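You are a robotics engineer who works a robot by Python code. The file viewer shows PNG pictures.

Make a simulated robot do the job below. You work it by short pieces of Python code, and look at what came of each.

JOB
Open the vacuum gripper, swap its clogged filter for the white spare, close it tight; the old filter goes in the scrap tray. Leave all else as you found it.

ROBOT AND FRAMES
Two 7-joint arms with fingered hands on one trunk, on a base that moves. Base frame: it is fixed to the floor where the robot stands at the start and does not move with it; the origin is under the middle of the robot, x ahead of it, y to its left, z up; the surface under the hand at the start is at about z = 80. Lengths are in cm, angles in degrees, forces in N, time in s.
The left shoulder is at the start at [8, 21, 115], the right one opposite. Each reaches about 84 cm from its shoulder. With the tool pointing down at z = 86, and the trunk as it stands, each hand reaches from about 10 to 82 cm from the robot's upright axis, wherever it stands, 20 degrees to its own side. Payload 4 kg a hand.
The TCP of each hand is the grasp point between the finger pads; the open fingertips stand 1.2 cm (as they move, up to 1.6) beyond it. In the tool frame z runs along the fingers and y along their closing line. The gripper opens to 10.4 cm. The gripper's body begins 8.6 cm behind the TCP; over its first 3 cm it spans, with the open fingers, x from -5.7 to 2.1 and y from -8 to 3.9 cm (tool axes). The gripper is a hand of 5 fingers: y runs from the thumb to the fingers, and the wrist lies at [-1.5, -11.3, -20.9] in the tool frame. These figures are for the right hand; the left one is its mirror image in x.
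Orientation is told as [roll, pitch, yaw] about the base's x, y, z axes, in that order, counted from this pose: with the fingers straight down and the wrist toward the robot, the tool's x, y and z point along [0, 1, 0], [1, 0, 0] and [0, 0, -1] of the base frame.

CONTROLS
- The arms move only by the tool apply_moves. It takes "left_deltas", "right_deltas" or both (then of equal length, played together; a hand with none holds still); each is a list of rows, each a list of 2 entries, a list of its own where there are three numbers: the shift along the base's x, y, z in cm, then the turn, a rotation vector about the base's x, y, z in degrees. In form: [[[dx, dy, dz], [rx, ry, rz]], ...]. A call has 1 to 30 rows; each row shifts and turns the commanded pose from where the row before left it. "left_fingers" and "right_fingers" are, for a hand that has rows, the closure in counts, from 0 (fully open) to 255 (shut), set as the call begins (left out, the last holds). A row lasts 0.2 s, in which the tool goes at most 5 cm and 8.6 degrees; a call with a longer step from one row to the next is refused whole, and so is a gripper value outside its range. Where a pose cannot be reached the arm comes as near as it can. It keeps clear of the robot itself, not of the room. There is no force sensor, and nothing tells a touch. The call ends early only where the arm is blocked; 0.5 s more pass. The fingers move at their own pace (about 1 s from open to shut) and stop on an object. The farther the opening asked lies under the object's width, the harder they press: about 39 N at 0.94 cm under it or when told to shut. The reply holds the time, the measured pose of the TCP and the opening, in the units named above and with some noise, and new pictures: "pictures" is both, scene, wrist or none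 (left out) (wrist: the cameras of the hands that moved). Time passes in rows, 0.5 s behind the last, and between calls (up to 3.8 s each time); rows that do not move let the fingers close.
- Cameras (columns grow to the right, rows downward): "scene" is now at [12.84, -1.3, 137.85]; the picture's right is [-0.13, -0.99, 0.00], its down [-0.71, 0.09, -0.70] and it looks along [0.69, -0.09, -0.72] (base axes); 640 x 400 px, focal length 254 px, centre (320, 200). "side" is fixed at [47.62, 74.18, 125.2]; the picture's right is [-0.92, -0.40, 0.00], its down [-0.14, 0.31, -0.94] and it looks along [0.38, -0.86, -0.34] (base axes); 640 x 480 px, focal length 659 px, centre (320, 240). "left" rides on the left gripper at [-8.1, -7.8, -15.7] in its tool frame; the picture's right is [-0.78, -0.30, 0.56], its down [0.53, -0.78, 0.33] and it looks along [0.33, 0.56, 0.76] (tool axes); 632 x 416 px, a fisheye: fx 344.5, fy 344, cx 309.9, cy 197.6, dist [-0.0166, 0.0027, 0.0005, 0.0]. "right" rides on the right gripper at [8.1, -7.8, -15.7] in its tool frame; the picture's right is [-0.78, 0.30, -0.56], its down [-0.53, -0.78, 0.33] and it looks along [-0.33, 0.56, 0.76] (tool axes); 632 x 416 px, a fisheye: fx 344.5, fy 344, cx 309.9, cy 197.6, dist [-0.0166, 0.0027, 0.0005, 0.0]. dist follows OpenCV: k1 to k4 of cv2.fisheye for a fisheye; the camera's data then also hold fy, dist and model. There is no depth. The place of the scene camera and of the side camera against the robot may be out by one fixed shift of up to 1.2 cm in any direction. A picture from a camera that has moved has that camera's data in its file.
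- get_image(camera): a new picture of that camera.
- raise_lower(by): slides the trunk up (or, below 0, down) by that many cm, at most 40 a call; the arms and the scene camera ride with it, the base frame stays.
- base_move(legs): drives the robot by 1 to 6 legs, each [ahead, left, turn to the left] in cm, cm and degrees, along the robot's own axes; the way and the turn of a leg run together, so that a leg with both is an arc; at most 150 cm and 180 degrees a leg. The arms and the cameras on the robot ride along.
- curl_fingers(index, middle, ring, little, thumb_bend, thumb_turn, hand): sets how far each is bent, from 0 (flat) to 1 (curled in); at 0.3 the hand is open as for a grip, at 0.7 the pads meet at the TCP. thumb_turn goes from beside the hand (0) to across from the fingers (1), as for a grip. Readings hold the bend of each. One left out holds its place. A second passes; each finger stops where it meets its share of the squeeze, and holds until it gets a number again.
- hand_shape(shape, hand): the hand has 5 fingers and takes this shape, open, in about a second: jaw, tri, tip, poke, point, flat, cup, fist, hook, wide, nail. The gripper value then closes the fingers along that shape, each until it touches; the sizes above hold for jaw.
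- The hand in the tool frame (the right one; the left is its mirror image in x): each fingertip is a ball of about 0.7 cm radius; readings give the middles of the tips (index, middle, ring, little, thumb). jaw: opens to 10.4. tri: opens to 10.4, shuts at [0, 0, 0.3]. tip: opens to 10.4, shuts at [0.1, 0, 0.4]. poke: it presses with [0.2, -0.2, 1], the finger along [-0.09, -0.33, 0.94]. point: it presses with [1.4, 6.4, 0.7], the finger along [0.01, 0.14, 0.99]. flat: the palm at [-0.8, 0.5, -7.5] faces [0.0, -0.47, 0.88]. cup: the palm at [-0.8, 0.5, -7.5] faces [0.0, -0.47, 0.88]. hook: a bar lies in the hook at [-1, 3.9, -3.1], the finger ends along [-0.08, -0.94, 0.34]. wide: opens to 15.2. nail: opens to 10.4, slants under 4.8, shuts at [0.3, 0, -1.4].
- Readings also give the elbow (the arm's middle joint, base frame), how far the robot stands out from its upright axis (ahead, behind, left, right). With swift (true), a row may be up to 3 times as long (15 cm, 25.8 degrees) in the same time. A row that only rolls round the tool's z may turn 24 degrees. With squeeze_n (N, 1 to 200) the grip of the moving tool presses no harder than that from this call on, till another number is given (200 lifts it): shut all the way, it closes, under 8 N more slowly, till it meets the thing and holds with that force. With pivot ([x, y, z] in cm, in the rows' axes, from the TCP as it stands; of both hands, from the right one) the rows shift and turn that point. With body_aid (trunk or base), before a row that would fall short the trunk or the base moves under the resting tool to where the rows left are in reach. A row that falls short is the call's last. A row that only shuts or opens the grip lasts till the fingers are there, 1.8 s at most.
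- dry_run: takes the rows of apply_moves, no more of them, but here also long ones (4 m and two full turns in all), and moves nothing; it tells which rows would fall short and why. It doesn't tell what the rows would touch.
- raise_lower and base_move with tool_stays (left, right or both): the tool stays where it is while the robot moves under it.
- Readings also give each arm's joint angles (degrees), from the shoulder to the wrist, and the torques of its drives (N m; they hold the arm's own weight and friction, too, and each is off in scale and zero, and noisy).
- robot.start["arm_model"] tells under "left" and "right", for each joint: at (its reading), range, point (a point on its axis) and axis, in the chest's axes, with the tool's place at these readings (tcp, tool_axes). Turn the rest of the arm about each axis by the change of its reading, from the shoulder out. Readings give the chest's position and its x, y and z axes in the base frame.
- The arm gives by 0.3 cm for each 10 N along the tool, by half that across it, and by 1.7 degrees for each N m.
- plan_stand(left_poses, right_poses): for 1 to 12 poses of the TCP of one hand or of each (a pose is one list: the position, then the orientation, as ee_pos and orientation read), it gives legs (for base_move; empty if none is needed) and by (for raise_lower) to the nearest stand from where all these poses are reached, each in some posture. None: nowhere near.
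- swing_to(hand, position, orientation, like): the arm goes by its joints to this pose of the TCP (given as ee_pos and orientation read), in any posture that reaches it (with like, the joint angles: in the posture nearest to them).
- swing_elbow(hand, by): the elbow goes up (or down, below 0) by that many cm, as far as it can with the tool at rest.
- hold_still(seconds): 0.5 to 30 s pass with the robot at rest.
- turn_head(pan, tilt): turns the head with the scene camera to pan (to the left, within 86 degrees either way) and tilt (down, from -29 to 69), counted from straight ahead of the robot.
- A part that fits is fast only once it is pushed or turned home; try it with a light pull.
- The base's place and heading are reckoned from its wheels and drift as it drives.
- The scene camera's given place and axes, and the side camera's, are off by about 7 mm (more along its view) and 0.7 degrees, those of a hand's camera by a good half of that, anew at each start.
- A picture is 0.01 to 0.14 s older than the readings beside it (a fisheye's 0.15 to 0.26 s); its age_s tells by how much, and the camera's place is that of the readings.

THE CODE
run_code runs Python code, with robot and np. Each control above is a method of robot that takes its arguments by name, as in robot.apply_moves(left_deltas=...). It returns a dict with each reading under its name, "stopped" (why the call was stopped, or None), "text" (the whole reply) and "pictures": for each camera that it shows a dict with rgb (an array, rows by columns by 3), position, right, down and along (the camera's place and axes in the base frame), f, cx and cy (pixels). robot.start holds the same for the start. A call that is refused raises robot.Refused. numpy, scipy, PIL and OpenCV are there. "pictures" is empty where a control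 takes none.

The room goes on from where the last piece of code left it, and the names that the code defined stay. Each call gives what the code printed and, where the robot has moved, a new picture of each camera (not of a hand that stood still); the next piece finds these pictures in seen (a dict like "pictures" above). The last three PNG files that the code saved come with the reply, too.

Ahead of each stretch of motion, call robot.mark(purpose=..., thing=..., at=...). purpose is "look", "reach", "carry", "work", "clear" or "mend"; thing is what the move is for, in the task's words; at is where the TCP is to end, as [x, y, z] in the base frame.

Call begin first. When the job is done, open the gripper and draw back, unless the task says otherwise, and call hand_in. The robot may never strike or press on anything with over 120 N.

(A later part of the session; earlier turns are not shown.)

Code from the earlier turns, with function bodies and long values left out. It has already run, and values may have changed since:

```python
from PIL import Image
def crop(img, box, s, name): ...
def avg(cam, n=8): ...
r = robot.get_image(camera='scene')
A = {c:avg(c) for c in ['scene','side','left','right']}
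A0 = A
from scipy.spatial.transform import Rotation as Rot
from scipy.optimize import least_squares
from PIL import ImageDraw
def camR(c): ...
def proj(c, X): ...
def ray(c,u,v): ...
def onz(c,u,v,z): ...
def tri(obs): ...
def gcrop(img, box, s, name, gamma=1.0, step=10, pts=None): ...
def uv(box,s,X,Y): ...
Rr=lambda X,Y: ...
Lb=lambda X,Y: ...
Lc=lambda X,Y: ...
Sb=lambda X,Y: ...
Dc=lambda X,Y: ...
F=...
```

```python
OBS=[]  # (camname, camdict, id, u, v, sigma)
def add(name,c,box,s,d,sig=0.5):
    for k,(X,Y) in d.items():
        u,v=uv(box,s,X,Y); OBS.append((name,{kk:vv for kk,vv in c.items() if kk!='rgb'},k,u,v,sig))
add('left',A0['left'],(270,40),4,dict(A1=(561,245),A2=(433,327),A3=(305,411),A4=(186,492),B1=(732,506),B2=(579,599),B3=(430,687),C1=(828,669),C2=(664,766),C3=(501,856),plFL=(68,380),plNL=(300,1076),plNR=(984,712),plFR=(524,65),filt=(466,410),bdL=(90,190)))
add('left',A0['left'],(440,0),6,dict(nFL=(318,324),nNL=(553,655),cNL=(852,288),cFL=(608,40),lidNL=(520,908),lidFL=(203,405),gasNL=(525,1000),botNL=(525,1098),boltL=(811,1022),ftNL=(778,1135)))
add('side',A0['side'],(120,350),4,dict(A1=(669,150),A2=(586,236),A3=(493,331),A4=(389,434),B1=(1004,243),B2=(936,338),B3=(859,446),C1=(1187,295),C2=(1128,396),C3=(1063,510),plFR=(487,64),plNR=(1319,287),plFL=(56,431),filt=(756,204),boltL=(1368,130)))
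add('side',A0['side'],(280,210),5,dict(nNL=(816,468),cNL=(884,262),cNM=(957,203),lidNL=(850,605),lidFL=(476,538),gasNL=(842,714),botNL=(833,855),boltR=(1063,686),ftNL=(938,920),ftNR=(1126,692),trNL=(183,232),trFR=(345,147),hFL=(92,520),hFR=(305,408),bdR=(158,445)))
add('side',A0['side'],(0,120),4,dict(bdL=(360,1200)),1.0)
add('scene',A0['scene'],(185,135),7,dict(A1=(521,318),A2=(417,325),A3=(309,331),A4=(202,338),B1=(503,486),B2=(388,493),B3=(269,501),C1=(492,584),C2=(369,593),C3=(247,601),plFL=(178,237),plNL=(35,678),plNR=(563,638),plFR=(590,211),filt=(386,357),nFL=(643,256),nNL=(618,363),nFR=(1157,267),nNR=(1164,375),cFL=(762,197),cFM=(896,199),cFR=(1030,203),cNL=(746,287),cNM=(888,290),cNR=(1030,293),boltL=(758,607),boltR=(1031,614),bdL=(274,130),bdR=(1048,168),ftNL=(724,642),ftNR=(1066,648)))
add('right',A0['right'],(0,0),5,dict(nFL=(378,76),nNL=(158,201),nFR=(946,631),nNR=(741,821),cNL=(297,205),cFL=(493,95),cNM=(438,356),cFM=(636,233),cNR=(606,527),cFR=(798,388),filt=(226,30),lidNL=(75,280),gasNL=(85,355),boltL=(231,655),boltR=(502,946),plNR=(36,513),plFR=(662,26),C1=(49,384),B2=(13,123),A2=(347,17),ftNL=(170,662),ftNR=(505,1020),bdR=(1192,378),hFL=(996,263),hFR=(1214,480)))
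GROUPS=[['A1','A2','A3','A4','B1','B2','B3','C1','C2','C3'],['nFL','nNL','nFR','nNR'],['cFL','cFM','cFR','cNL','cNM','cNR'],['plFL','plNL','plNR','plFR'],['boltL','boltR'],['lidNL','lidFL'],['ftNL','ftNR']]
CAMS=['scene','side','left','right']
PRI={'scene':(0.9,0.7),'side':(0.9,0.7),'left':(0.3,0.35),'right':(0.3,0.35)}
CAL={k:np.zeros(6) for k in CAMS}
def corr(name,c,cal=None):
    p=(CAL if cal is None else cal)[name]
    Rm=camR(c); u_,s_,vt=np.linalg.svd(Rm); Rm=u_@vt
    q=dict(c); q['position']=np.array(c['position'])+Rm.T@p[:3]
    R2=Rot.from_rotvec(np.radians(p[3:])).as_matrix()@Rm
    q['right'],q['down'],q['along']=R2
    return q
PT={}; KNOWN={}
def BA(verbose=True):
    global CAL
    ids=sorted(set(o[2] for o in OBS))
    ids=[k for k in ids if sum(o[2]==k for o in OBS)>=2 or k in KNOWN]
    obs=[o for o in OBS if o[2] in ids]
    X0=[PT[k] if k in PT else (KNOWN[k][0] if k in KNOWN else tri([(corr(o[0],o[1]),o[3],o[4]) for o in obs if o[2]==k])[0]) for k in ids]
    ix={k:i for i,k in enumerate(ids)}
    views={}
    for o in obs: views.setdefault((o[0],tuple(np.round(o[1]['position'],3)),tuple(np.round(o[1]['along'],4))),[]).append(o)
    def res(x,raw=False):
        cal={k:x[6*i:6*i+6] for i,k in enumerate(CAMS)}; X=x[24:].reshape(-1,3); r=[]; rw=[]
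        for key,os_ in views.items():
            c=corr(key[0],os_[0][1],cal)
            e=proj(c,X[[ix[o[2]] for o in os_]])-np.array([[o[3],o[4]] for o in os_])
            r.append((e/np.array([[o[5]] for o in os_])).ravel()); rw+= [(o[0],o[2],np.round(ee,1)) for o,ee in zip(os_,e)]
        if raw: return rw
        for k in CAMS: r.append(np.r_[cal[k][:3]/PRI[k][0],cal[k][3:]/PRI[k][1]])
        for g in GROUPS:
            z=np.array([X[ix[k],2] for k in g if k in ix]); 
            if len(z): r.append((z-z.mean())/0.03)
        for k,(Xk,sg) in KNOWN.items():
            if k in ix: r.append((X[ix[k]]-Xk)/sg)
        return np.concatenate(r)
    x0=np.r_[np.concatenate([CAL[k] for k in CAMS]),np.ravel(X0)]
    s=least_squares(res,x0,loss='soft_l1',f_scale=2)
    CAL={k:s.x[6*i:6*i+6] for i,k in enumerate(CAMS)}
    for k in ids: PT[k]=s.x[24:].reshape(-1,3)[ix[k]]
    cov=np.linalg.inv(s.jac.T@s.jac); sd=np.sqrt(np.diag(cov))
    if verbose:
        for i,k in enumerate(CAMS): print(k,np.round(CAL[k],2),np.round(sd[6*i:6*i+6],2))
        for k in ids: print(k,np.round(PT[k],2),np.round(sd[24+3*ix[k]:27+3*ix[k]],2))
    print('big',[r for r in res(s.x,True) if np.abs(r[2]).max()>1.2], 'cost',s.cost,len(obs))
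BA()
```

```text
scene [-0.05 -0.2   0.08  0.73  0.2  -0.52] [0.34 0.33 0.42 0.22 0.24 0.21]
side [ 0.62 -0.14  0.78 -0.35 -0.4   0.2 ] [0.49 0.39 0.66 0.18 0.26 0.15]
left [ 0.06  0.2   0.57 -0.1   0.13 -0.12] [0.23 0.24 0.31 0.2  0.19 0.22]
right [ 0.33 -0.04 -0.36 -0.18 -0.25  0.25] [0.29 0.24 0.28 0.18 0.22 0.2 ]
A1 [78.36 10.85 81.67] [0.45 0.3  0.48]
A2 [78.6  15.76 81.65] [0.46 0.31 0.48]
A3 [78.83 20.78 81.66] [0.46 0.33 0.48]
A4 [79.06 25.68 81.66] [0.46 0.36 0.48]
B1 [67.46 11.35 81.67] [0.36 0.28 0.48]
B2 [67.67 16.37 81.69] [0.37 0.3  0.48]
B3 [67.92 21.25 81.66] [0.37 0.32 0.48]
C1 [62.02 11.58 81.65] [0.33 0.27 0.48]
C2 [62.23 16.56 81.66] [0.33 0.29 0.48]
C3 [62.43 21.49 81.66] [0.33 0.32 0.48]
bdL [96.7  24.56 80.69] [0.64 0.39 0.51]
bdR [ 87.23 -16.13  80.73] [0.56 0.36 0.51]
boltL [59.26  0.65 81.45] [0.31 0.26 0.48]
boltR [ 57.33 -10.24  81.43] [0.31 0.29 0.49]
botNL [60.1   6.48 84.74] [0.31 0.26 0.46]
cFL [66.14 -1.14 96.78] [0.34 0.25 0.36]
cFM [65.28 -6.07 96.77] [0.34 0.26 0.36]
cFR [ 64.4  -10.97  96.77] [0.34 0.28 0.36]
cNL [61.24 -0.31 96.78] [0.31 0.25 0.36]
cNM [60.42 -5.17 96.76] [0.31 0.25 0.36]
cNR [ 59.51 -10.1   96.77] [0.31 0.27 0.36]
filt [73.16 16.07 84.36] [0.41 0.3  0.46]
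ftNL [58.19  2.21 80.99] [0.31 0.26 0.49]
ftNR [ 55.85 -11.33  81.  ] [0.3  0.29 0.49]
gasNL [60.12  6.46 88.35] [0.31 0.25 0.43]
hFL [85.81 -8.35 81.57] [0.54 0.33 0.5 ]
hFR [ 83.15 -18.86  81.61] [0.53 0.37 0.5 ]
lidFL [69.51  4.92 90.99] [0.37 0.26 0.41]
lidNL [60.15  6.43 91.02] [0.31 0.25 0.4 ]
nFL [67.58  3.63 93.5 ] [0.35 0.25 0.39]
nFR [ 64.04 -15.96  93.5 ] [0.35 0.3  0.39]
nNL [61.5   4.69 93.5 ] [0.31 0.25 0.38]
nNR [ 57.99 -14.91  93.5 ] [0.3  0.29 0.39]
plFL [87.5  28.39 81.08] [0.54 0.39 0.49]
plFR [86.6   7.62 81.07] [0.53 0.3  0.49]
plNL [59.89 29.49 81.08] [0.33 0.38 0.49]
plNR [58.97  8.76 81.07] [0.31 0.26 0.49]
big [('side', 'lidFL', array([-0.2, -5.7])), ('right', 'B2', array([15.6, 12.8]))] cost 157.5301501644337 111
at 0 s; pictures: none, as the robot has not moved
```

```python
OBS=[o for o in OBS if (o[0],o[2]) not in [('side','lidFL'),('right','B2')]]
BA(False)
for k in ['nFL','nNL','nFR','nNR','cNL','cFR','filt','lidNL','gasNL','botNL','plNR','A1','hFL','hFR','bdR']: print(k,np.round(PT[k],2))
AM=robot.start['arm_model']
R0=np.array([[0,1,0],[1,0,0],[0,0,-1.]]).T
def Rori(o): return Rot.from_euler('xyz',o,degrees=True).as_matrix()@R0
def ori(Rm): return Rot.from_matrix(Rm@R0.T).as_euler('xyz',degrees=True)
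def rod(a,t):
    K=np.array([[0,-a[2],a[1]],[a[2],0,-a[0]],[-a[1],a[0],0]]); return np.eye(3)+np.sin(t)*K+(1-np.cos(t))*K@K
def FK(h,q,jac=False):
    m=AM[h]; Rm=np.eye(3); t=np.zeros(3); ax=[];pts=[]
    for i in range(7):
        a=np.array(m['axis'][i]); a=a/np.linalg.norm(a); p=np.array(m['point'][i])
        ax.append(Rm@a); pts.append(Rm@p+t)
        Ri=rod(a,np.radians(q[i]-m['at'][i])); t=t+Rm@(p-Ri@p); Rm=Rm@Ri
    p=Rm@np.array(m['tcp'])+t; Rt=Rm@np.array(m['tool_axes']).T
    if jac:
        J=np.array([np.r_[np.cross(a,p-pp),a] for a,pp in zip(ax,pts)]).T
        return p,Rt,J,pts
    return p,Rt
def IK(h,p,Rt,q0,chest,it=60):
    lo,hi=np.array(AM[h]['range']).T; q=np.array(q0,float); mid=(lo+hi)/2; rg=(hi-lo)/2
    for i in range(it):
        pp,RR,J,_=FK(h,q,True)
        e=np.r_[p-chest-pp, 20*Rot.from_matrix(Rt@RR.T).as_rotvec()]; J=J.copy(); J[3:]*=20
        Jp=J.T@np.linalg.inv(J@J.T+1.0*np.eye(6))
        g=-((q-mid)/rg)**7*0.15
        dq=Jp@e+(np.eye(7)-np.linalg.pinv(J)@J)@g
        dq*=min(1,0.3/np.abs(dq).max())
        q=np.clip(q+np.degrees(dq),lo+2,hi-2)
        if np.linalg.norm(e)<0.02 and i>6: break
    return q,np.linalg.norm(e)
def yawrange(h,p,chest):
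    q0,e=IK(h,p,Rori([0,0,0]),AM[h]['at'],chest,100); out=[]
    if e>0.1: return None
    for sg in (-1,1):
        q=q0; y=0
        while abs(y)<170:
            q2,e=IK(h,p,Rori([0,0,y+sg*10]),q,chest)
            if e>0.1: break
            y+=sg*10; q=q2
        out.append(y)
    return out
for bx in (0,8,14):
  for dz in (0,10,20):
    ch=np.array([0.34+bx,-0.05,114.93+dz])
    print(bx,dz,[(k,yawrange(h,PT[k],ch)) for h,k in [('left','nFL'),('left','nNL'),('right','nFR'),('right','nNR')]], yawrange('left',PT['filt'],ch), yawrange('right',np.array([84,-28,87.]),ch))
cs={k:corr(k,A0[k]) for k in CAMS}
print('table edge',[np.round(onz(cs['scene'],u,v,80.4),1) for u,v in [(165,251),(471,261),(445,129),(225,126)]])
print('tray',[np.round(onz(cs['scene'],*uv((185,135),7,X,Y),83.4),1) for X,Y in [(1235,58),(1458,63),(1488,172),(1240,168)]])
```

```text
big [] cost 28.201239445084667 108
nFL [67.5   3.68 93.54]
nNL [61.44  4.74 93.54]
nFR [ 63.95 -15.9   93.54]
nNR [ 57.92 -14.85  93.54]
cNL [61.19 -0.26 96.8 ]
cFR [ 64.33 -10.92  96.8 ]
filt [73.06 16.11 84.42]
lidNL [60.07  6.49 91.12]
gasNL [60.05  6.5  88.41]
botNL [60.04  6.52 84.79]
plNR [58.9   8.81 81.14]
A1 [78.25 10.87 81.71]
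hFL [85.64 -8.26 81.62]
hFR [ 82.98 -18.75  81.67]
bdR [ 87.05 -16.03  80.79]
0 0 [('nFL', [-80, 60]), ('nNL', [-110, 90]), ('nFR', [-100, 100]), ('nNR', [-110, 130])] [-40, 50] None
0 10 [('nFL', [-70, 60]), ('nNL', [-100, 90]), ('nFR', [-100, 90]), ('nNR', [-130, 130])] [-30, 40] None
0 20 [('nFL', [-60, 40]), ('nNL', [-90, 70]), ('nFR', [-80, 80]), ('nNR', [-110, 110])] None None
8 0 [('nFL', [-120, 100]), ('nNL', [-150, 120]), ('nFR', [-120, 140]), ('nNR', [-120, 170])] [-90, 90] [-40, 20]
8 10 [('nFL', [-110, 90]), ('nNL', [-160, 130]), ('nFR', [-140, 150]), ('nNR', [-170, 170])] [-70, 80] [-20, 0]
8 20 [('nFL', [-100, 80]), ('nNL', [-140, 110]), ('nFR', [-130, 120]), ('nNR', [-170, 170])] [-50, 60] None
14 0 [('nFL', [-150, 110]), ('nNL', [-170, 130]), ('nFR', [-120, 160]), ('nNR', [-100, 170])] [-120, 130] [-80, 50]
14 10 [('nFL', [-160, 130]), ('nNL', [-170, 160]), ('nFR', [-170, 170]), ('nNR', [-170, 170])] [-100, 110] [-70, 40]
14 20 [('nFL', [-130, 110]), ('nNL', [-170, 150]), ('nFR', [-170, 170]), ('nNR', [-170, 170])] [-80, 80] [-40, 20]
table edge [array([54.8, 35. , 80.4]), array([ 40.8, -43.1,  80.4]), array([100.8, -66. ,  80.4]), array([117.4,  26.9,  80.4])]
tray [array([ 91.8, -27. ,  83.4]), array([ 89.6, -38.7,  83.4]), array([ 80.2, -37. ,  83.4]), array([ 82.3, -24.9,  83.4])]
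at 0 s; pictures: none, as the robot has not moved
```

```python
S=robot.start
robot.mark(purpose="reach", thing="vacuum gripper (stand square to the bench)", at=[73.2,14.2,100.3])
S=robot.base_move(legs=[[12.2,4.5,-10]])
print(S['text'])
```

```text
t: 1.2
left_ee_pos: [73.24, 14.62, 100.11]
left_orientation: [0.0, 0.4, -9.8]
left_grip_width: 10.38
left_shape: jaw
left_bend: [0.3, 0.3, 0.3, 0.3, 0.3, 0.97]
left_fingertips: [[-0.55, 5.72, 0.32], [1.09, 5.88, 0.36], [2.83, 5.99, -0.04], [4.33, 5.6, -1.84], [-0.08, -5.86, 0.25]]
left_joint angles: [5.2, 53.3, -3.0, 92.9, 4.2, -108.9, 0.1]
left_joint torques: [-0.23, 12.33, -0.29, 3.2, 0.08, 0.86, 0.12]
left_elbow: [47.08, 20.87, 95.64]
right_ee_pos: [59.18, -31.43, 106.42]
right_orientation: [0.1, 0.3, -9.9]
right_grip_width: 10.37
right_shape: jaw
right_bend: [0.3, 0.3, 0.3, 0.3, 0.3, 0.97]
right_fingertips: [[0.56, 5.8, 0.34], [-0.99, 5.92, 0.42], [-2.74, 5.86, -0.05], [-4.26, 5.74, -1.86], [-0.04, -5.83, 0.18]]
right_joint angles: [35.9, 66.2, -29.1, 101.3, 39.2, -115.9, 18.8]
right_joint torques: [1.07, 11.86, 2.49, 2.0, -0.28, 0.65, 0.22]
right_elbow: [34.75, -38.7, 101.45]
trunk travel left (down, up): [-52.5, 31.5]
robot x, y, heading: [12.25, 3.23, -9.7]
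stands out: [65.6, 27.0, 28.1, 44.5]
chest position: [13.33, 3.39, 114.99]
chest axes: [[0.9852, -0.1712, -0.0078], [0.1712, 0.9852, -0.0003], [0.0077, -0.001, 1.0]]
head pan, tilt: [-7.5, 45.5]
at 1 s; pictures: scene, right, left, side
```

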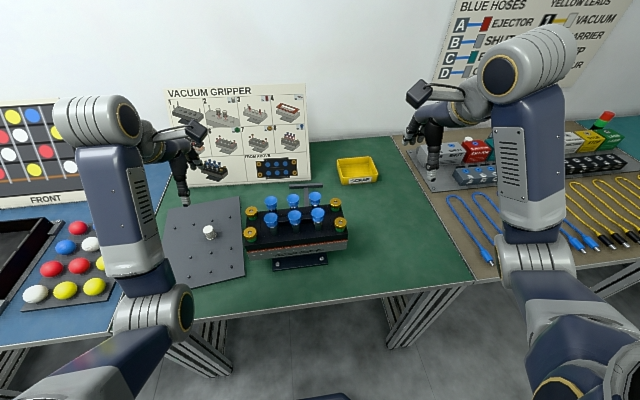

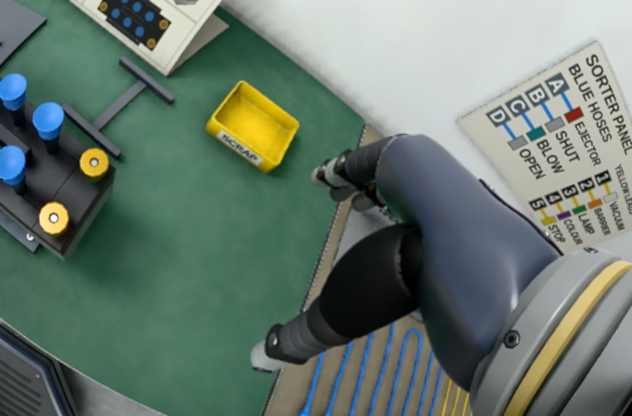

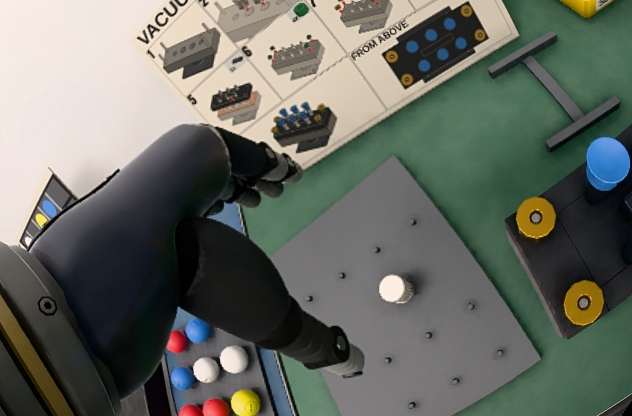

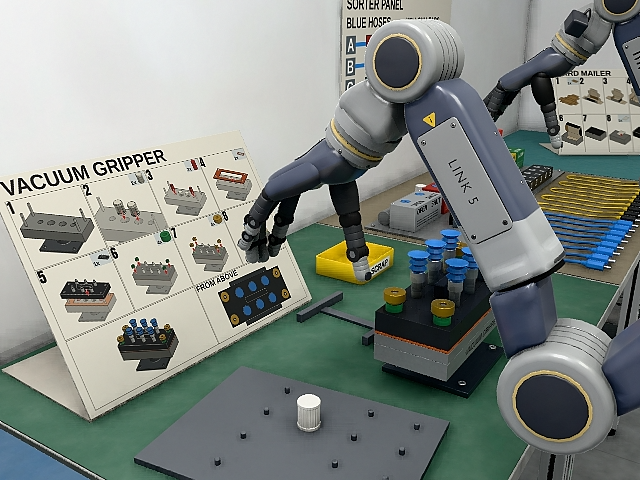

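```python
A1_={c:avg(c) for c in CAMS}
for k in CAMS: print(k,A1_[k]['position'],seen[k]['position'],A1_[k]['along'],seen[k]['along'])
gcrop(A1_['left']['rgb'], (130,0,530,170), 4, 'a.png', gamma=0.8)
gcrop(A1_['left']['rgb'], (270,20,632,416), 3.5, 'b.png', gamma=0.7)
gcrop(A1_['right']['rgb'], (0,0,320,280), 4, 'c.png', gamma=0.7)
```

```text
scene [ 2.5490e+01 -1.0000e-01  1.3779e+02] [ 2.5490e+01 -1.0000e-01  1.3779e+02] [ 0.6636 -0.2087 -0.7184] [ 0.6636 -0.2087 -0.7184]
side [ 47.62  74.18 125.2 ] [ 47.62  74.18 125.2 ] [ 0.3774 -0.8626 -0.3368] [ 0.3774 -0.8626 -0.3368]
left [ 64.27   7.97 115.81] [ 64.27   7.97 115.81] [ 0.6014  0.2355 -0.7635] [ 0.6014  0.2355 -0.7635]
right [ 52.97 -22.08 122.  ] [ 52.97 -22.08 122.  ] [ 0.4869 -0.4223 -0.7646] [ 0.4869 -0.4223 -0.7646]
at 1 s; pictures: a.png, b.png, c.png
```

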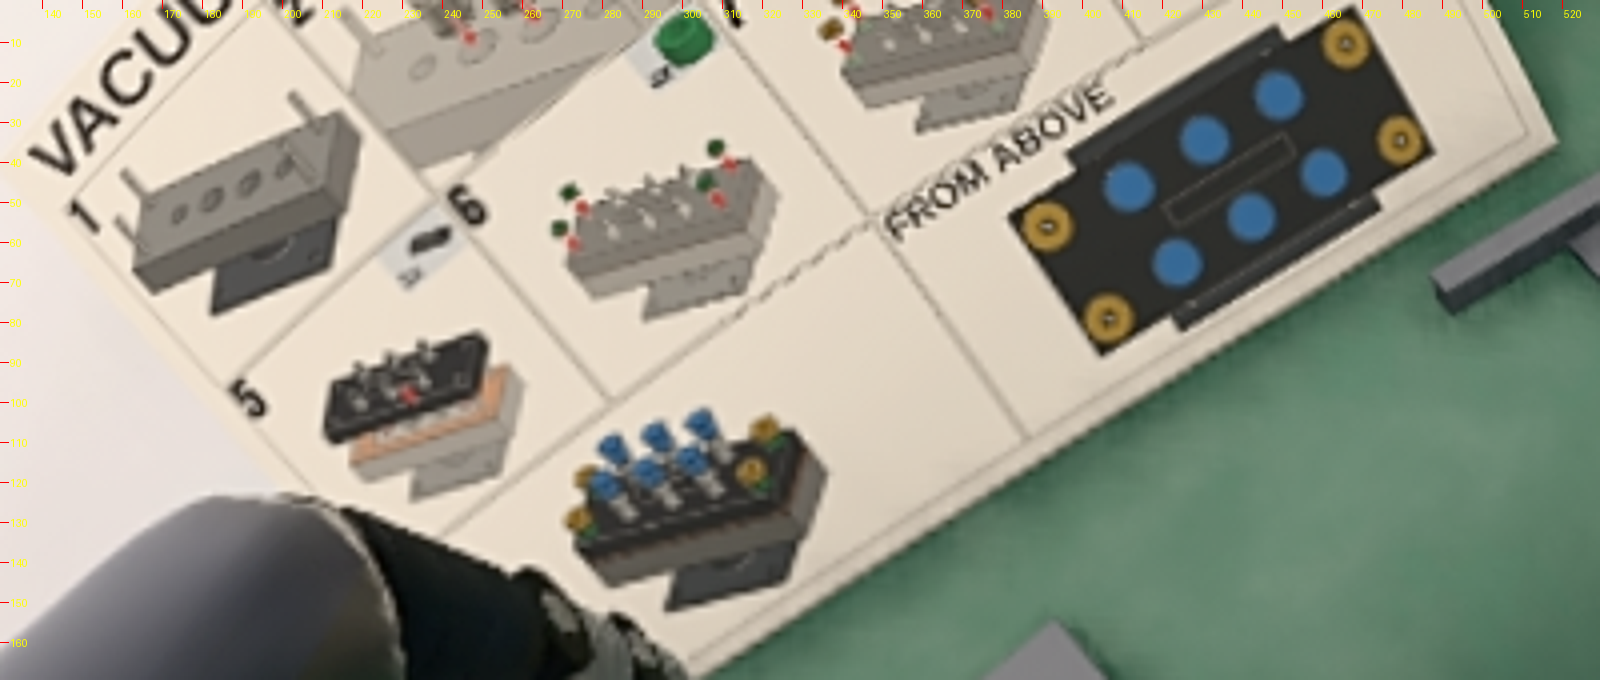

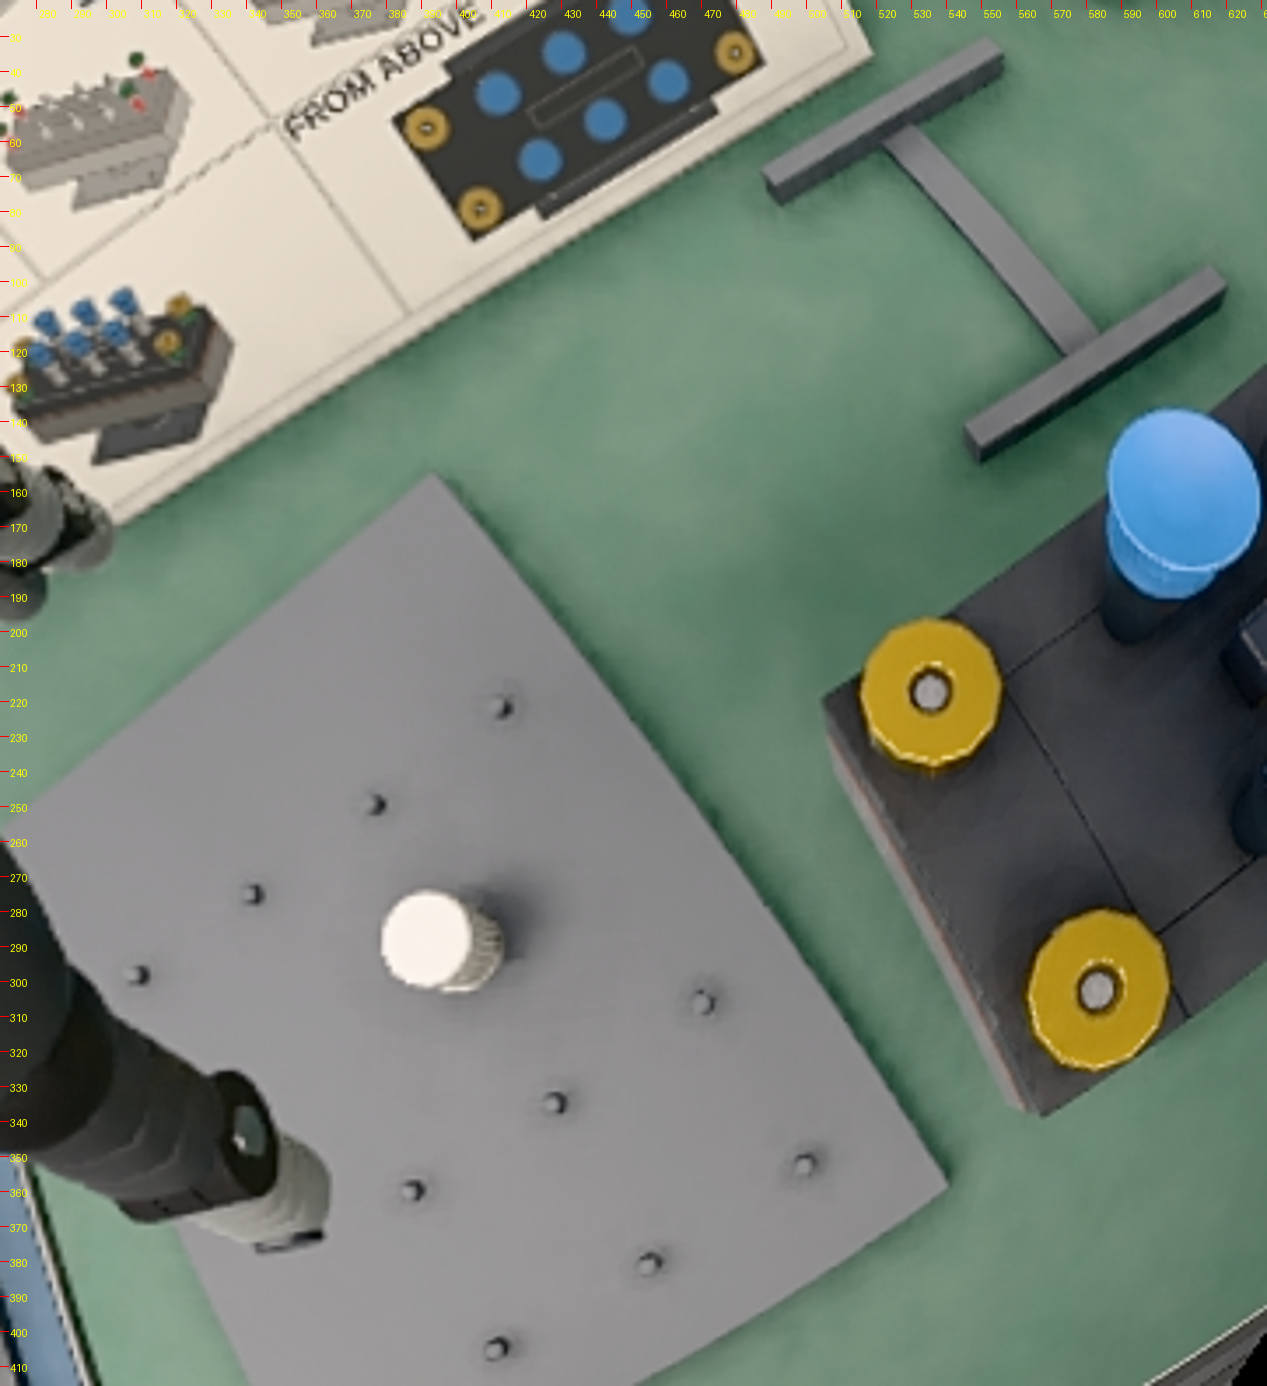

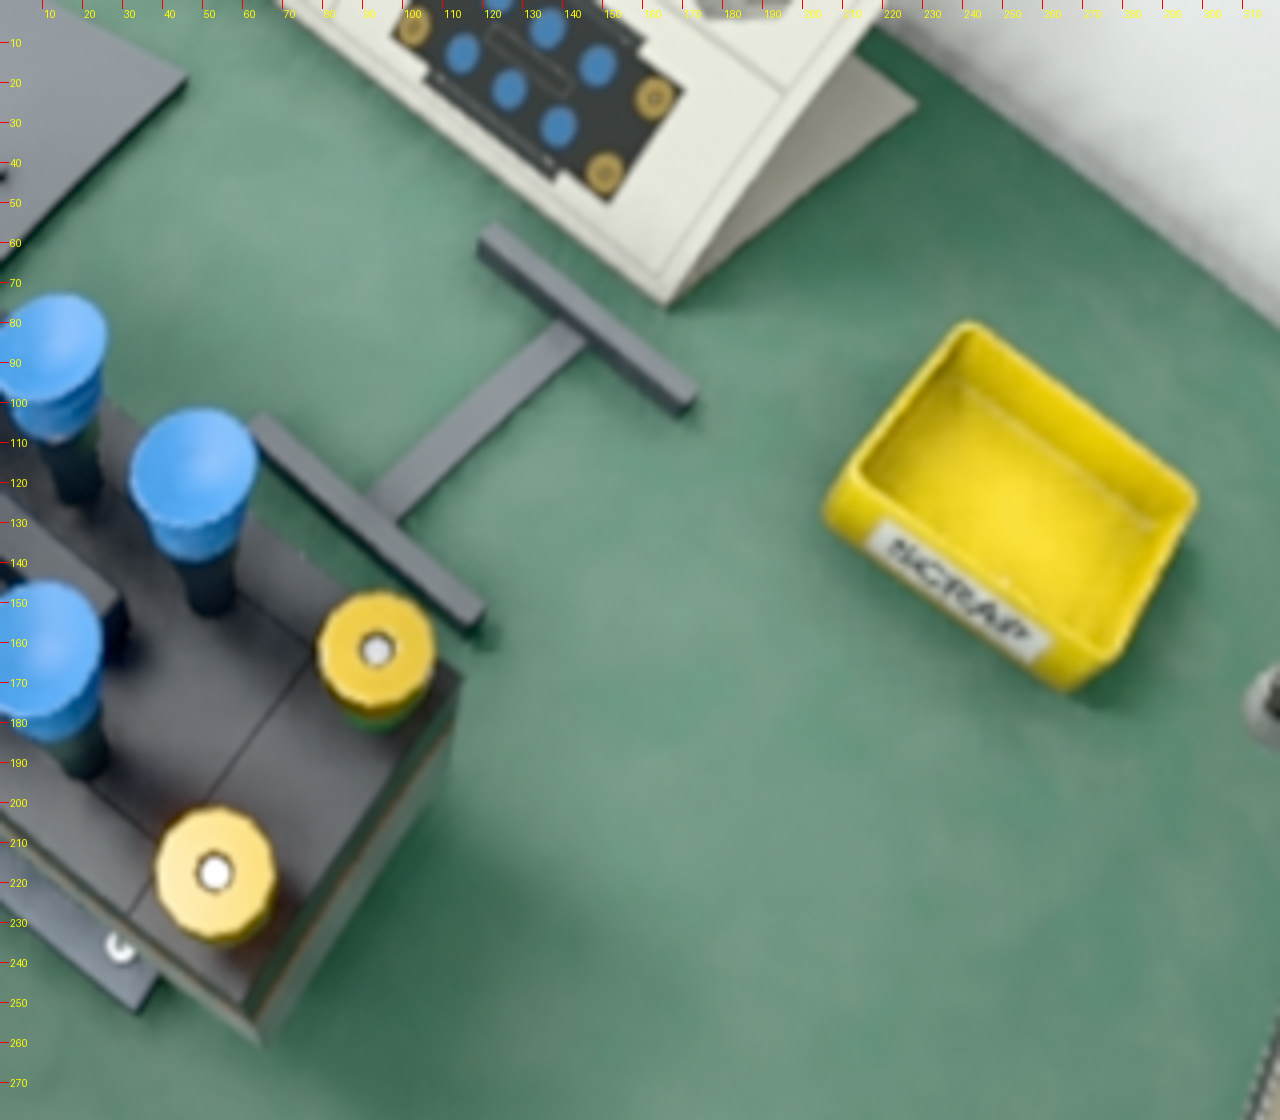

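```python
# epoch-0 views and the side camera get a floor-plane drift (x,y,yaw)
for o in OBS: o[1]['ep0']=True
CAL['drift']=np.zeros(3)
def corr(name,c,cal=None):
    cal=CAL if cal is None else cal
    p=cal[name]
    Rm=camR(c); u_,s_,vt=np.linalg.svd(Rm); Rm=u_@vt
    q=dict(c); pos=np.array(c['position'])+Rm.T@p[:3]
    R2=Rot.from_rotvec(np.radians(p[3:])).as_matrix()@Rm
    if c.get('ep0') or name=='side':
        d=cal['drift']; Rz=rod([0,0,1],np.radians(d[2])); pos=Rz@pos+np.r_[d[:2],0]; R2=R2@Rz.T
    if 'vid' in c and ('v',c['vid']) in cal:
        d=cal[('v',c['vid'])]; pos=pos+d[:3]; R2=R2@Rot.from_rotvec(np.radians(d[3:])).as_matrix().T
    q['position']=pos; q['right'],q['down'],q['along']=R2
    return q
def BA(verbose=True,show=None):
    global CAL
    ids=sorted(set(o[2] for o in OBS))
    ids=[k for k in ids if sum(o[2]==k for o in OBS)>=2 or k in KNOWN]
    obs=[o for o in OBS if o[2] in ids]
    X0=[PT[k] if k in PT else (KNOWN[k][0] if k in KNOWN else tri([(corr(o[0],o[1]),o[3],o[4]) for o in obs if o[2]==k])[0]) for k in ids]
    ix={k:i for i,k in enumerate(ids)}
    views={}
    for o in obs: views.setdefault((o[0],tuple(np.round(o[1]['position'],3)),tuple(np.round(o[1]['along'],4))),[]).append(o)
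    vk=[]
    for key,os_ in views.items():
        if key[0]!='side':
            for o in os_: o[1]['vid']=key
            vk.append(key)
    n0=27+6*len(vk)
    def unpack(x):
        cal={k:x[6*i:6*i+6] for i,k in enumerate(CAMS)}; cal['drift']=x[24:27]
        for i,k in enumerate(vk): cal[('v',k)]=x[27+6*i:33+6*i]
        return cal
    def res(x,raw=False):
        cal=unpack(x); X=x[n0:].reshape(-1,3); r=[]; rw=[]
        for key,os_ in views.items():
            c=corr(key[0],os_[0][1],cal)
            e=proj(c,X[[ix[o[2]] for o in os_]])-np.array([[o[3],o[4]] for o in os_])
            r.append((e/np.array([[o[5]] for o in os_])).ravel())
            if raw: rw+= [(o[0],o[2],np.round(ee,1)) for o,ee in zip(os_,e)]
        if raw: return rw
        for k in CAMS: r.append(np.r_[cal[k][:3]/PRI[k][0],cal[k][3:]/PRI[k][1]])
        r.append(cal['drift']/0.4)
        for k in vk: r.append(cal[('v',k)]/np.array([.03,.03,.03,.04,.04,.04]))
        for g in GROUPS:
            z=np.array([X[ix[k],2] for k in g if k in ix]); 
            if len(z): r.append((z-z.mean())/0.03)
        for k,(Xk,sg) in KNOWN.items():
            if k in ix: r.append((X[ix[k]]-Xk)/sg)
        return np.concatenate(r)
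    x0=np.r_[np.concatenate([CAL[k] for k in CAMS]),CAL['drift'],np.concatenate([CAL.get(('v',k),np.zeros(6)) for k in vk]),np.ravel(X0)]
    s=least_squares(res,x0,loss='soft_l1',f_scale=2,max_nfev=25)
    CAL=unpack(s.x)
    for k in ids: PT[k]=s.x[n0:].reshape(-1,3)[ix[k]]
    cov=np.linalg.inv(s.jac.T@s.jac); sd=np.sqrt(np.diag(cov))
    if verbose:
        for i,k in enumerate(CAMS): print(k,np.round(CAL[k],2),np.round(sd[6*i:6*i+6],2))
        print('drift',np.round(CAL['drift'],2))
        for k in (show or ids): print(k,np.round(PT[k],2),np.round(sd[n0+3*ix[k]:n0+3+3*ix[k]],2))
    print('big',[r for r in res(s.x,True) if np.abs(r[2]).max()>1.2], 'cost',round(s.cost,1),len(obs))
add('left',A1_['left'],(270,20),3.5,dict(A1=(498,707),A2=(371,803),A3=(249,893),A4=(133,974),B1=(702,1002),B2=(551,1104),B3=(408,1191),C1=(803,1165),C2=(647,1265),C3=(494,1351),plFR=(433,473),plNR=(949,1185),filt=(426,939),nFL=(931,692),nNL=(1099,989),cFL=(1184,489),lidFL=(822,699),lidNL=(1044,1116),bdR=(873,54),hFL=(768,178),hFR=(993,45),hNL=(971,432),hNR=(1218,274)))
add('right',A1_['right'],(0,0),4,dict(nFR=(377,650),nNR=(215,873),cFR=(194,466),plFR=(187,75),bdR=(667,305),hFL=(489,230),hFR=(691,396),hNL=(256,420),hNR=(477,610),ftNR=(140,1008),boltR=(121,945),lidFR=(465,676)))
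add('right',dict(A0['right'],ep0=True),(0,0),5,dict(lidFR=(1014,688)))
GROUPS+= [['hFL','hFR','hNL','hNR']]; GROUPS[5].append('lidFR')
import time; t0=time.time(); BA(); print(time.time()-t0)
gcrop(A1_['scene']['rgb'], (155,145,390,295), 6, 'a.png', gamma=0.7, pts=proj(corr('scene',A1_['scene']),list(PT.values())))
gcrop(A1_['side']['rgb'], (290,210,520,410), 6, 'b.png', gamma=0.7, pts=proj(corr('side',A1_['side']),list(PT.values())))
```

```text
scene [-0.15  0.05 -0.17  0.7   0.19 -0.4 ] [0.33 0.34 0.43 0.21 0.24 0.21]
side [ 1.05 -0.08  0.49 -0.36 -0.3   0.23] [0.49 0.38 0.64 0.15 0.24 0.13]
left [ 0.16  0.54  0.43 -0.1   0.15  0.05] [0.24 0.27 0.31 0.16 0.17 0.2 ]
right [ 0.16  0.15 -0.75 -0.22 -0.2   0.37] [0.27 0.25 0.32 0.17 0.18 0.2 ]
drift [ 1.01  0.12 -0.43]
A1 [79.03 10.54 81.71] [0.37 0.3  0.48]
A2 [79.32 15.45 81.69] [0.37 0.32 0.48]
A3 [79.6  20.43 81.69] [0.38 0.34 0.48]
A4 [79.86 25.37 81.7 ] [0.38 0.37 0.48]
B1 [68.17 11.05 81.7 ] [0.31 0.29 0.48]
B2 [68.43 16.04 81.7 ] [0.31 0.31 0.48]
B3 [68.7  20.97 81.69] [0.32 0.34 0.48]
C1 [62.74 11.35 81.69] [0.29 0.29 0.48]
C2 [62.98 16.29 81.69] [0.3  0.31 0.48]
C3 [63.2  21.25 81.7 ] [0.3  0.34 0.48]
bdL [97.49 24.12 80.71] [0.53 0.4  0.51]
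bdR [ 87.74 -16.49  80.79] [0.43 0.32 0.5 ]
boltL [59.9   0.46 81.52] [0.28 0.26 0.48]
boltR [ 57.88 -10.39  81.51] [0.28 0.27 0.48]
botNL [60.79  6.27 84.79] [0.28 0.27 0.46]
cFL [66.72 -1.35 96.85] [0.29 0.25 0.37]
cFM [65.88 -6.26 96.85] [0.29 0.25 0.37]
cFR [ 65.   -11.16  96.84] [0.29 0.26 0.37]
cNL [61.86 -0.47 96.85] [0.28 0.25 0.37]
cNM [61.02 -5.34 96.83] [0.28 0.25 0.37]
cNR [ 60.07 -10.27  96.85] [0.27 0.26 0.37]
filt [73.87 15.78 84.41] [0.34 0.31 0.46]
ftNL [58.84  2.03 81.05] [0.28 0.26 0.49]
ftNR [ 56.45 -11.52  81.05] [0.28 0.27 0.49]
gasNL [60.78  6.26 88.43] [0.28 0.27 0.43]
hFL [86.42 -8.75 81.65] [0.42 0.29 0.49]
hFR [ 83.73 -19.22  81.66] [0.4  0.32 0.49]
hNL [74.94 -5.84 81.66] [0.34 0.27 0.49]
hNR [ 72.24 -16.28  81.67] [0.33 0.3  0.49]
lidFL [70.1   4.66 91.17] [0.31 0.26 0.41]
lidFR [ 65.99 -18.01  91.17] [0.3  0.29 0.41]
lidNL [60.79  6.28 91.17] [0.28 0.26 0.41]
nFL [68.17  3.42 93.6 ] [0.3  0.26 0.39]
nFR [ 64.58 -16.19  93.59] [0.29 0.28 0.39]
nNL [62.14  4.5  93.59] [0.28 0.26 0.39]
nNR [ 58.52 -15.08  93.59] [0.27 0.27 0.39]
plFL [88.3  28.   81.12] [0.45 0.4  0.49]
plFR [87.32  7.24 81.12] [0.42 0.3  0.49]
plNL [60.7  29.21 81.12] [0.32 0.39 0.49]
plNR [59.66  8.55 81.12] [0.28 0.28 0.49]
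big [] cost 52.2 145
8.211166143417358
at 1 s; pictures: a.png, b.png
```

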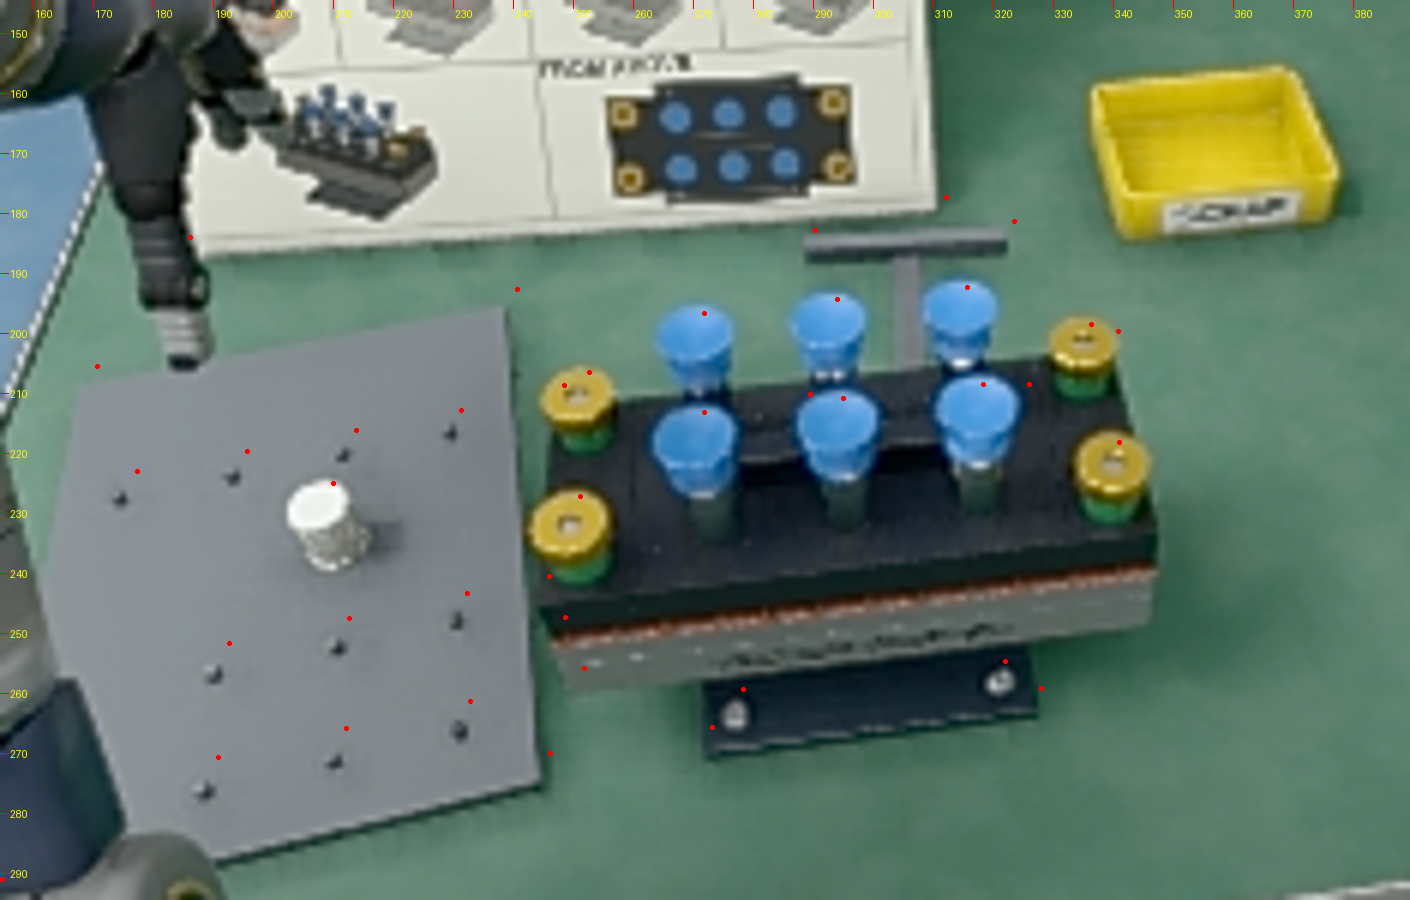

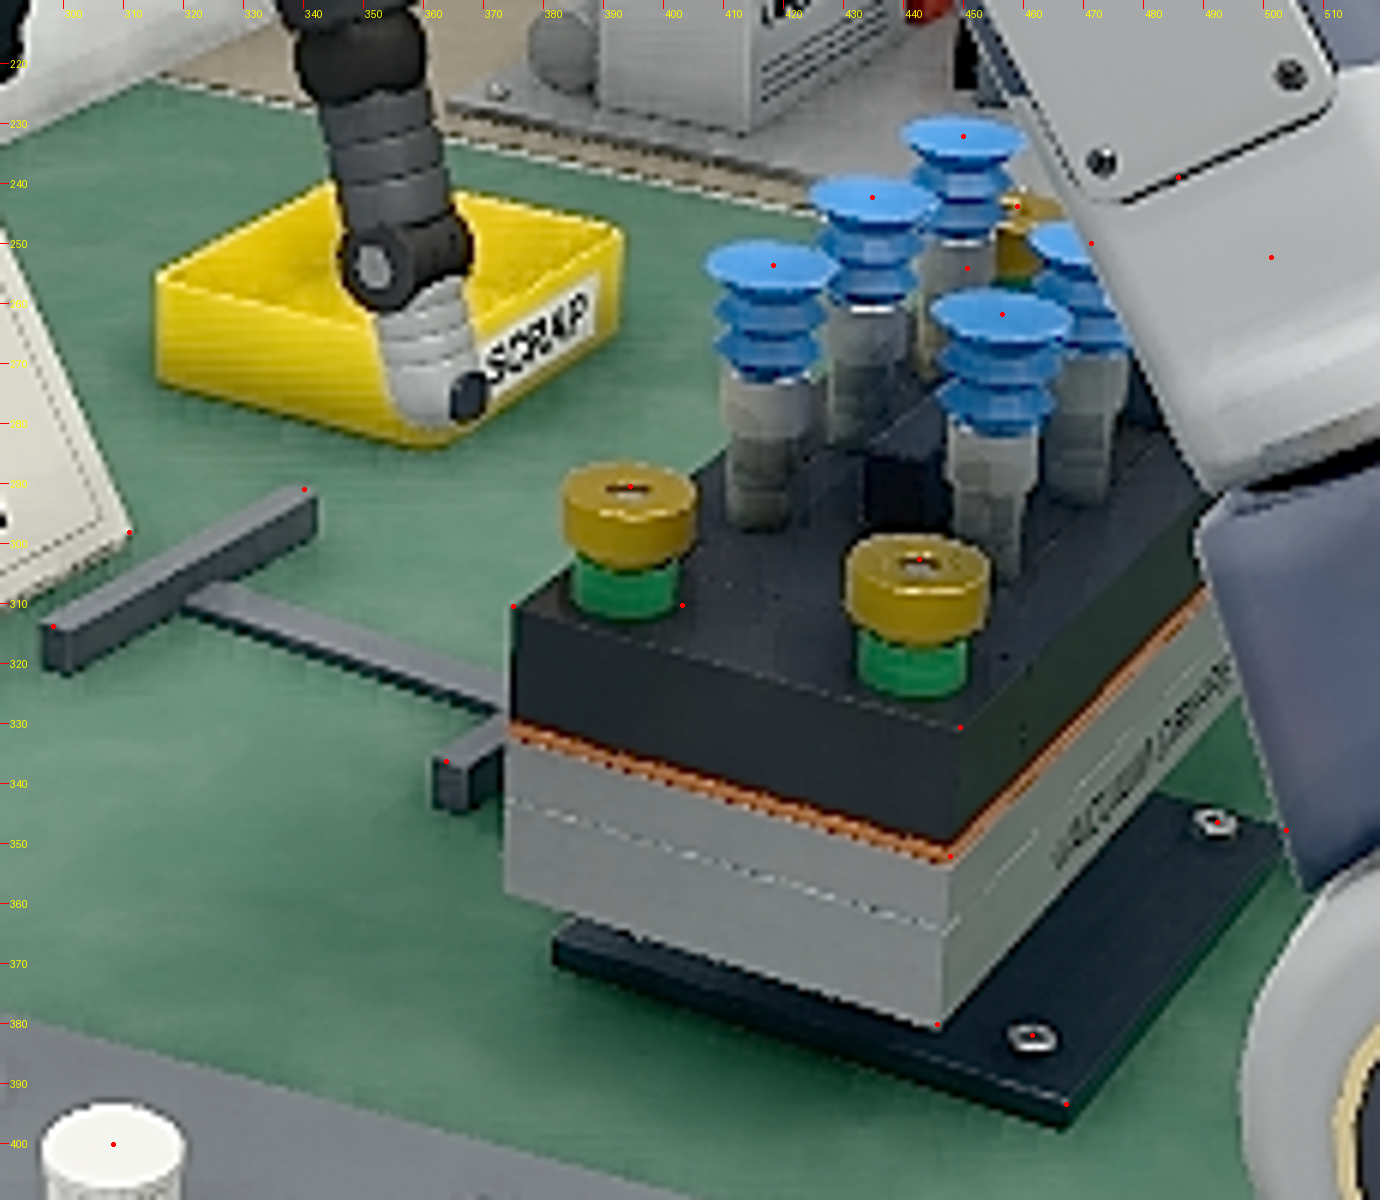

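```python
add('scene',A1_['scene'],(155,145),6,dict(A1=(451,431),A2=(344,453),A3=(233,475),A4=(120,496),B1=(457,619),B2=(338,646),B3=(213,672),C1=(460,729),C2=(335,759),C3=(205,788),plFR=(505,308),plNR=(543,783),plFL=(80,392),filt=(318,504),nFL=(578,394),nNL=(570,522),nFR=(1083,342),nNR=(1114,462),cFL=(695,335),cFM=(828,320),cFR=(960,308),cNL=(695,437),cNM=(838,422),cNR=(977,407),boltL=(735,713),boltR=(1000,681),bdR=(936,209),ftNL=(706,752),ftNR=(1038,711),hFL=(805,241),hFR=(1006,233)))
add('side',A1_['side'],(290,210),6,dict(nFL=(630,490),cFL=(772,265),cFM=(873,198),cFR=(964,137),lidFL=(514,607),hNL=(446,762)))
import inspect
BA(show=['nFL','nNL','nFR','nNR','plNR','A1'])
for k,v in CAL.items():
    if isinstance(k,tuple): print(k,np.round(v,3))
print(robot.dry_run(left_deltas=[[[0,0,0],[0,0,0]]])['text'])
```

```text
scene [-0.02 -0.67  0.46  0.71  0.08 -0.73] [0.3  0.28 0.4  0.19 0.21 0.2 ]
side [ 0.46 -0.05  0.47 -0.4  -0.38  0.2 ] [0.48 0.37 0.63 0.14 0.23 0.12]
left [ 0.12  0.2   0.66 -0.16  0.12  0.07] [0.23 0.24 0.33 0.16 0.15 0.19]
right [ 0.4   0.01 -0.47 -0.19 -0.28  0.29] [0.3  0.23 0.3  0.17 0.17 0.19]
drift [ 0.85  0.05 -0.32]
nFL [68.57  3.27 93.41] [0.29 0.25 0.4 ]
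nNL [62.5   4.35 93.41] [0.26 0.25 0.4 ]
nFR [ 64.96 -16.41  93.4 ] [0.28 0.28 0.4 ]
nNR [ 58.86 -15.31  93.41] [0.25 0.28 0.4 ]
plNR [60.    8.41 80.88] [0.26 0.26 0.49]
A1 [79.5  10.42 81.46] [0.36 0.28 0.49]
big [] cost 100.7 182
('v', ('left', (np.float64(49.99), np.float64(13.24), np.float64(115.97)), (np.float64(0.5537), np.float64(0.3332), np.float64(-0.7631)))) [ 0.01   0.013  0.008  0.019 -0.023 -0.019]
('v', ('scene', (np.float64(12.84), np.float64(-1.3), np.float64(137.85)), (np.float64(0.6929), np.float64(-0.0915), np.float64(-0.7152)))) [-0.055  0.029 -0.014  0.052  0.312  0.144]
('v', ('right', (np.float64(43.98), np.float64(-18.2), np.float64(122.1)), (np.float64(0.5546), np.float64(-0.3346), np.float64(-0.7618)))) [ 0.042 -0.049  0.005 -0.043 -0.049 -0.058]
('v', ('left', (np.float64(64.27), np.float64(7.97), np.float64(115.81)), (np.float64(0.6014), np.float64(0.2355), np.float64(-0.7635)))) [-0.011 -0.009 -0.013 -0.015  0.023  0.019]
('v', ('right', (np.float64(52.97), np.float64(-22.08), np.float64(122.0)), (np.float64(0.4869), np.float64(-0.4223), np.float64(-0.7646)))) [-0.033  0.059 -0.001  0.047  0.037  0.063]
('v', ('scene', (np.float64(25.49), np.float64(-0.1), np.float64(137.79)), (np.float64(0.6636), np.float64(-0.2087), np.float64(-0.7184)))) [ 0.046 -0.039  0.014 -0.073 -0.127 -0.155]
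every row is in reach
left fingertips at the last pose, as now bent (base frame): [[78.5, 13.1, 100.0], [78.9, 14.7, 99.9], [79.3, 16.4, 100.3], [79.3, 17.9, 102.2], [67.1, 15.7, 100.1]]
at 1 s; pictures: scene, side
```

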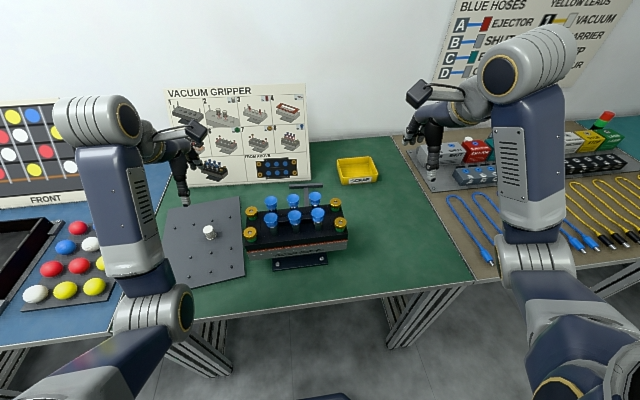

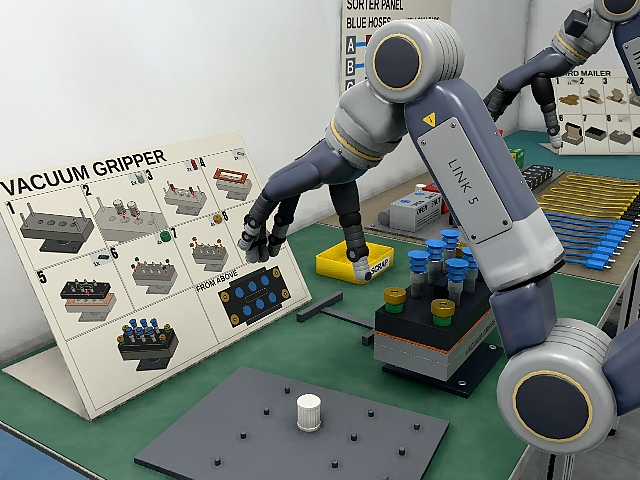

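```python
robot.mark(purpose="reach", thing="thumb nuts of the vacuum gripper", at=[73.2,14.6,100.1])
S=robot.raise_lower(by=11, tool_stays='both')
S=robot.hand_shape(shape='tri',hand='left')
print(S['text'])
```

```text
t: 4.2
left_ee_pos: [73.14, 14.58, 100.21]
left_orientation: [0.1, 0.1, -9.9]
left_grip_width: 10.22
left_shape: tri
left_bend: [0.31, 0.3, 0.94, 0.93, 0.3, 0.97]
left_fingertips: [[-0.85, 5.8, 0.32], [0.87, 5.9, 0.4], [2.47, -0.72, -5.36], [3.7, -0.92, -5.61], [-0.01, -6.02, 0.22]]
left_joint angles: [5.6, 37.0, -3.7, 92.9, 3.3, -92.8, -0.6]
left_joint torques: [-0.41, 11.76, -0.36, 3.9, 0.1, 0.92, 0.13]
left_elbow: [40.33, 21.51, 100.69]
right_ee_pos: [58.85, -31.61, 106.33]
right_orientation: [0.0, 0.1, -9.9]
right_grip_width: 10.37
right_shape: jaw
right_bend: [0.3, 0.3, 0.3, 0.3, 0.3, 0.97]
right_fingertips: [[0.56, 5.8, 0.34], [-0.99, 5.92, 0.42], [-2.74, 5.86, -0.05], [-4.26, 5.74, -1.86], [-0.04, -5.83, 0.18]]
right_joint angles: [41.3, 47.1, -37.7, 106.0, 29.8, -102.6, 13.8]
right_joint torques: [0.38, 10.46, 2.18, 2.55, -0.34, 0.74, 0.14]
right_elbow: [28.85, -35.99, 104.28]
trunk travel left (down, up): [-63.5, 20.5]
robot x, y, heading: [12.28, 3.2, -9.7]
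stands out: [65.4, 27.0, 28.0, 42.5]
chest position: [12.76, 3.27, 125.69]
chest axes: [[0.9851, -0.1721, -0.0027], [0.1721, 0.9851, 0.0004], [0.0026, -0.0008, 1.0]]
head pan, tilt: [-7.5, 45.5]
at 4 s; pictures: scene, side
```

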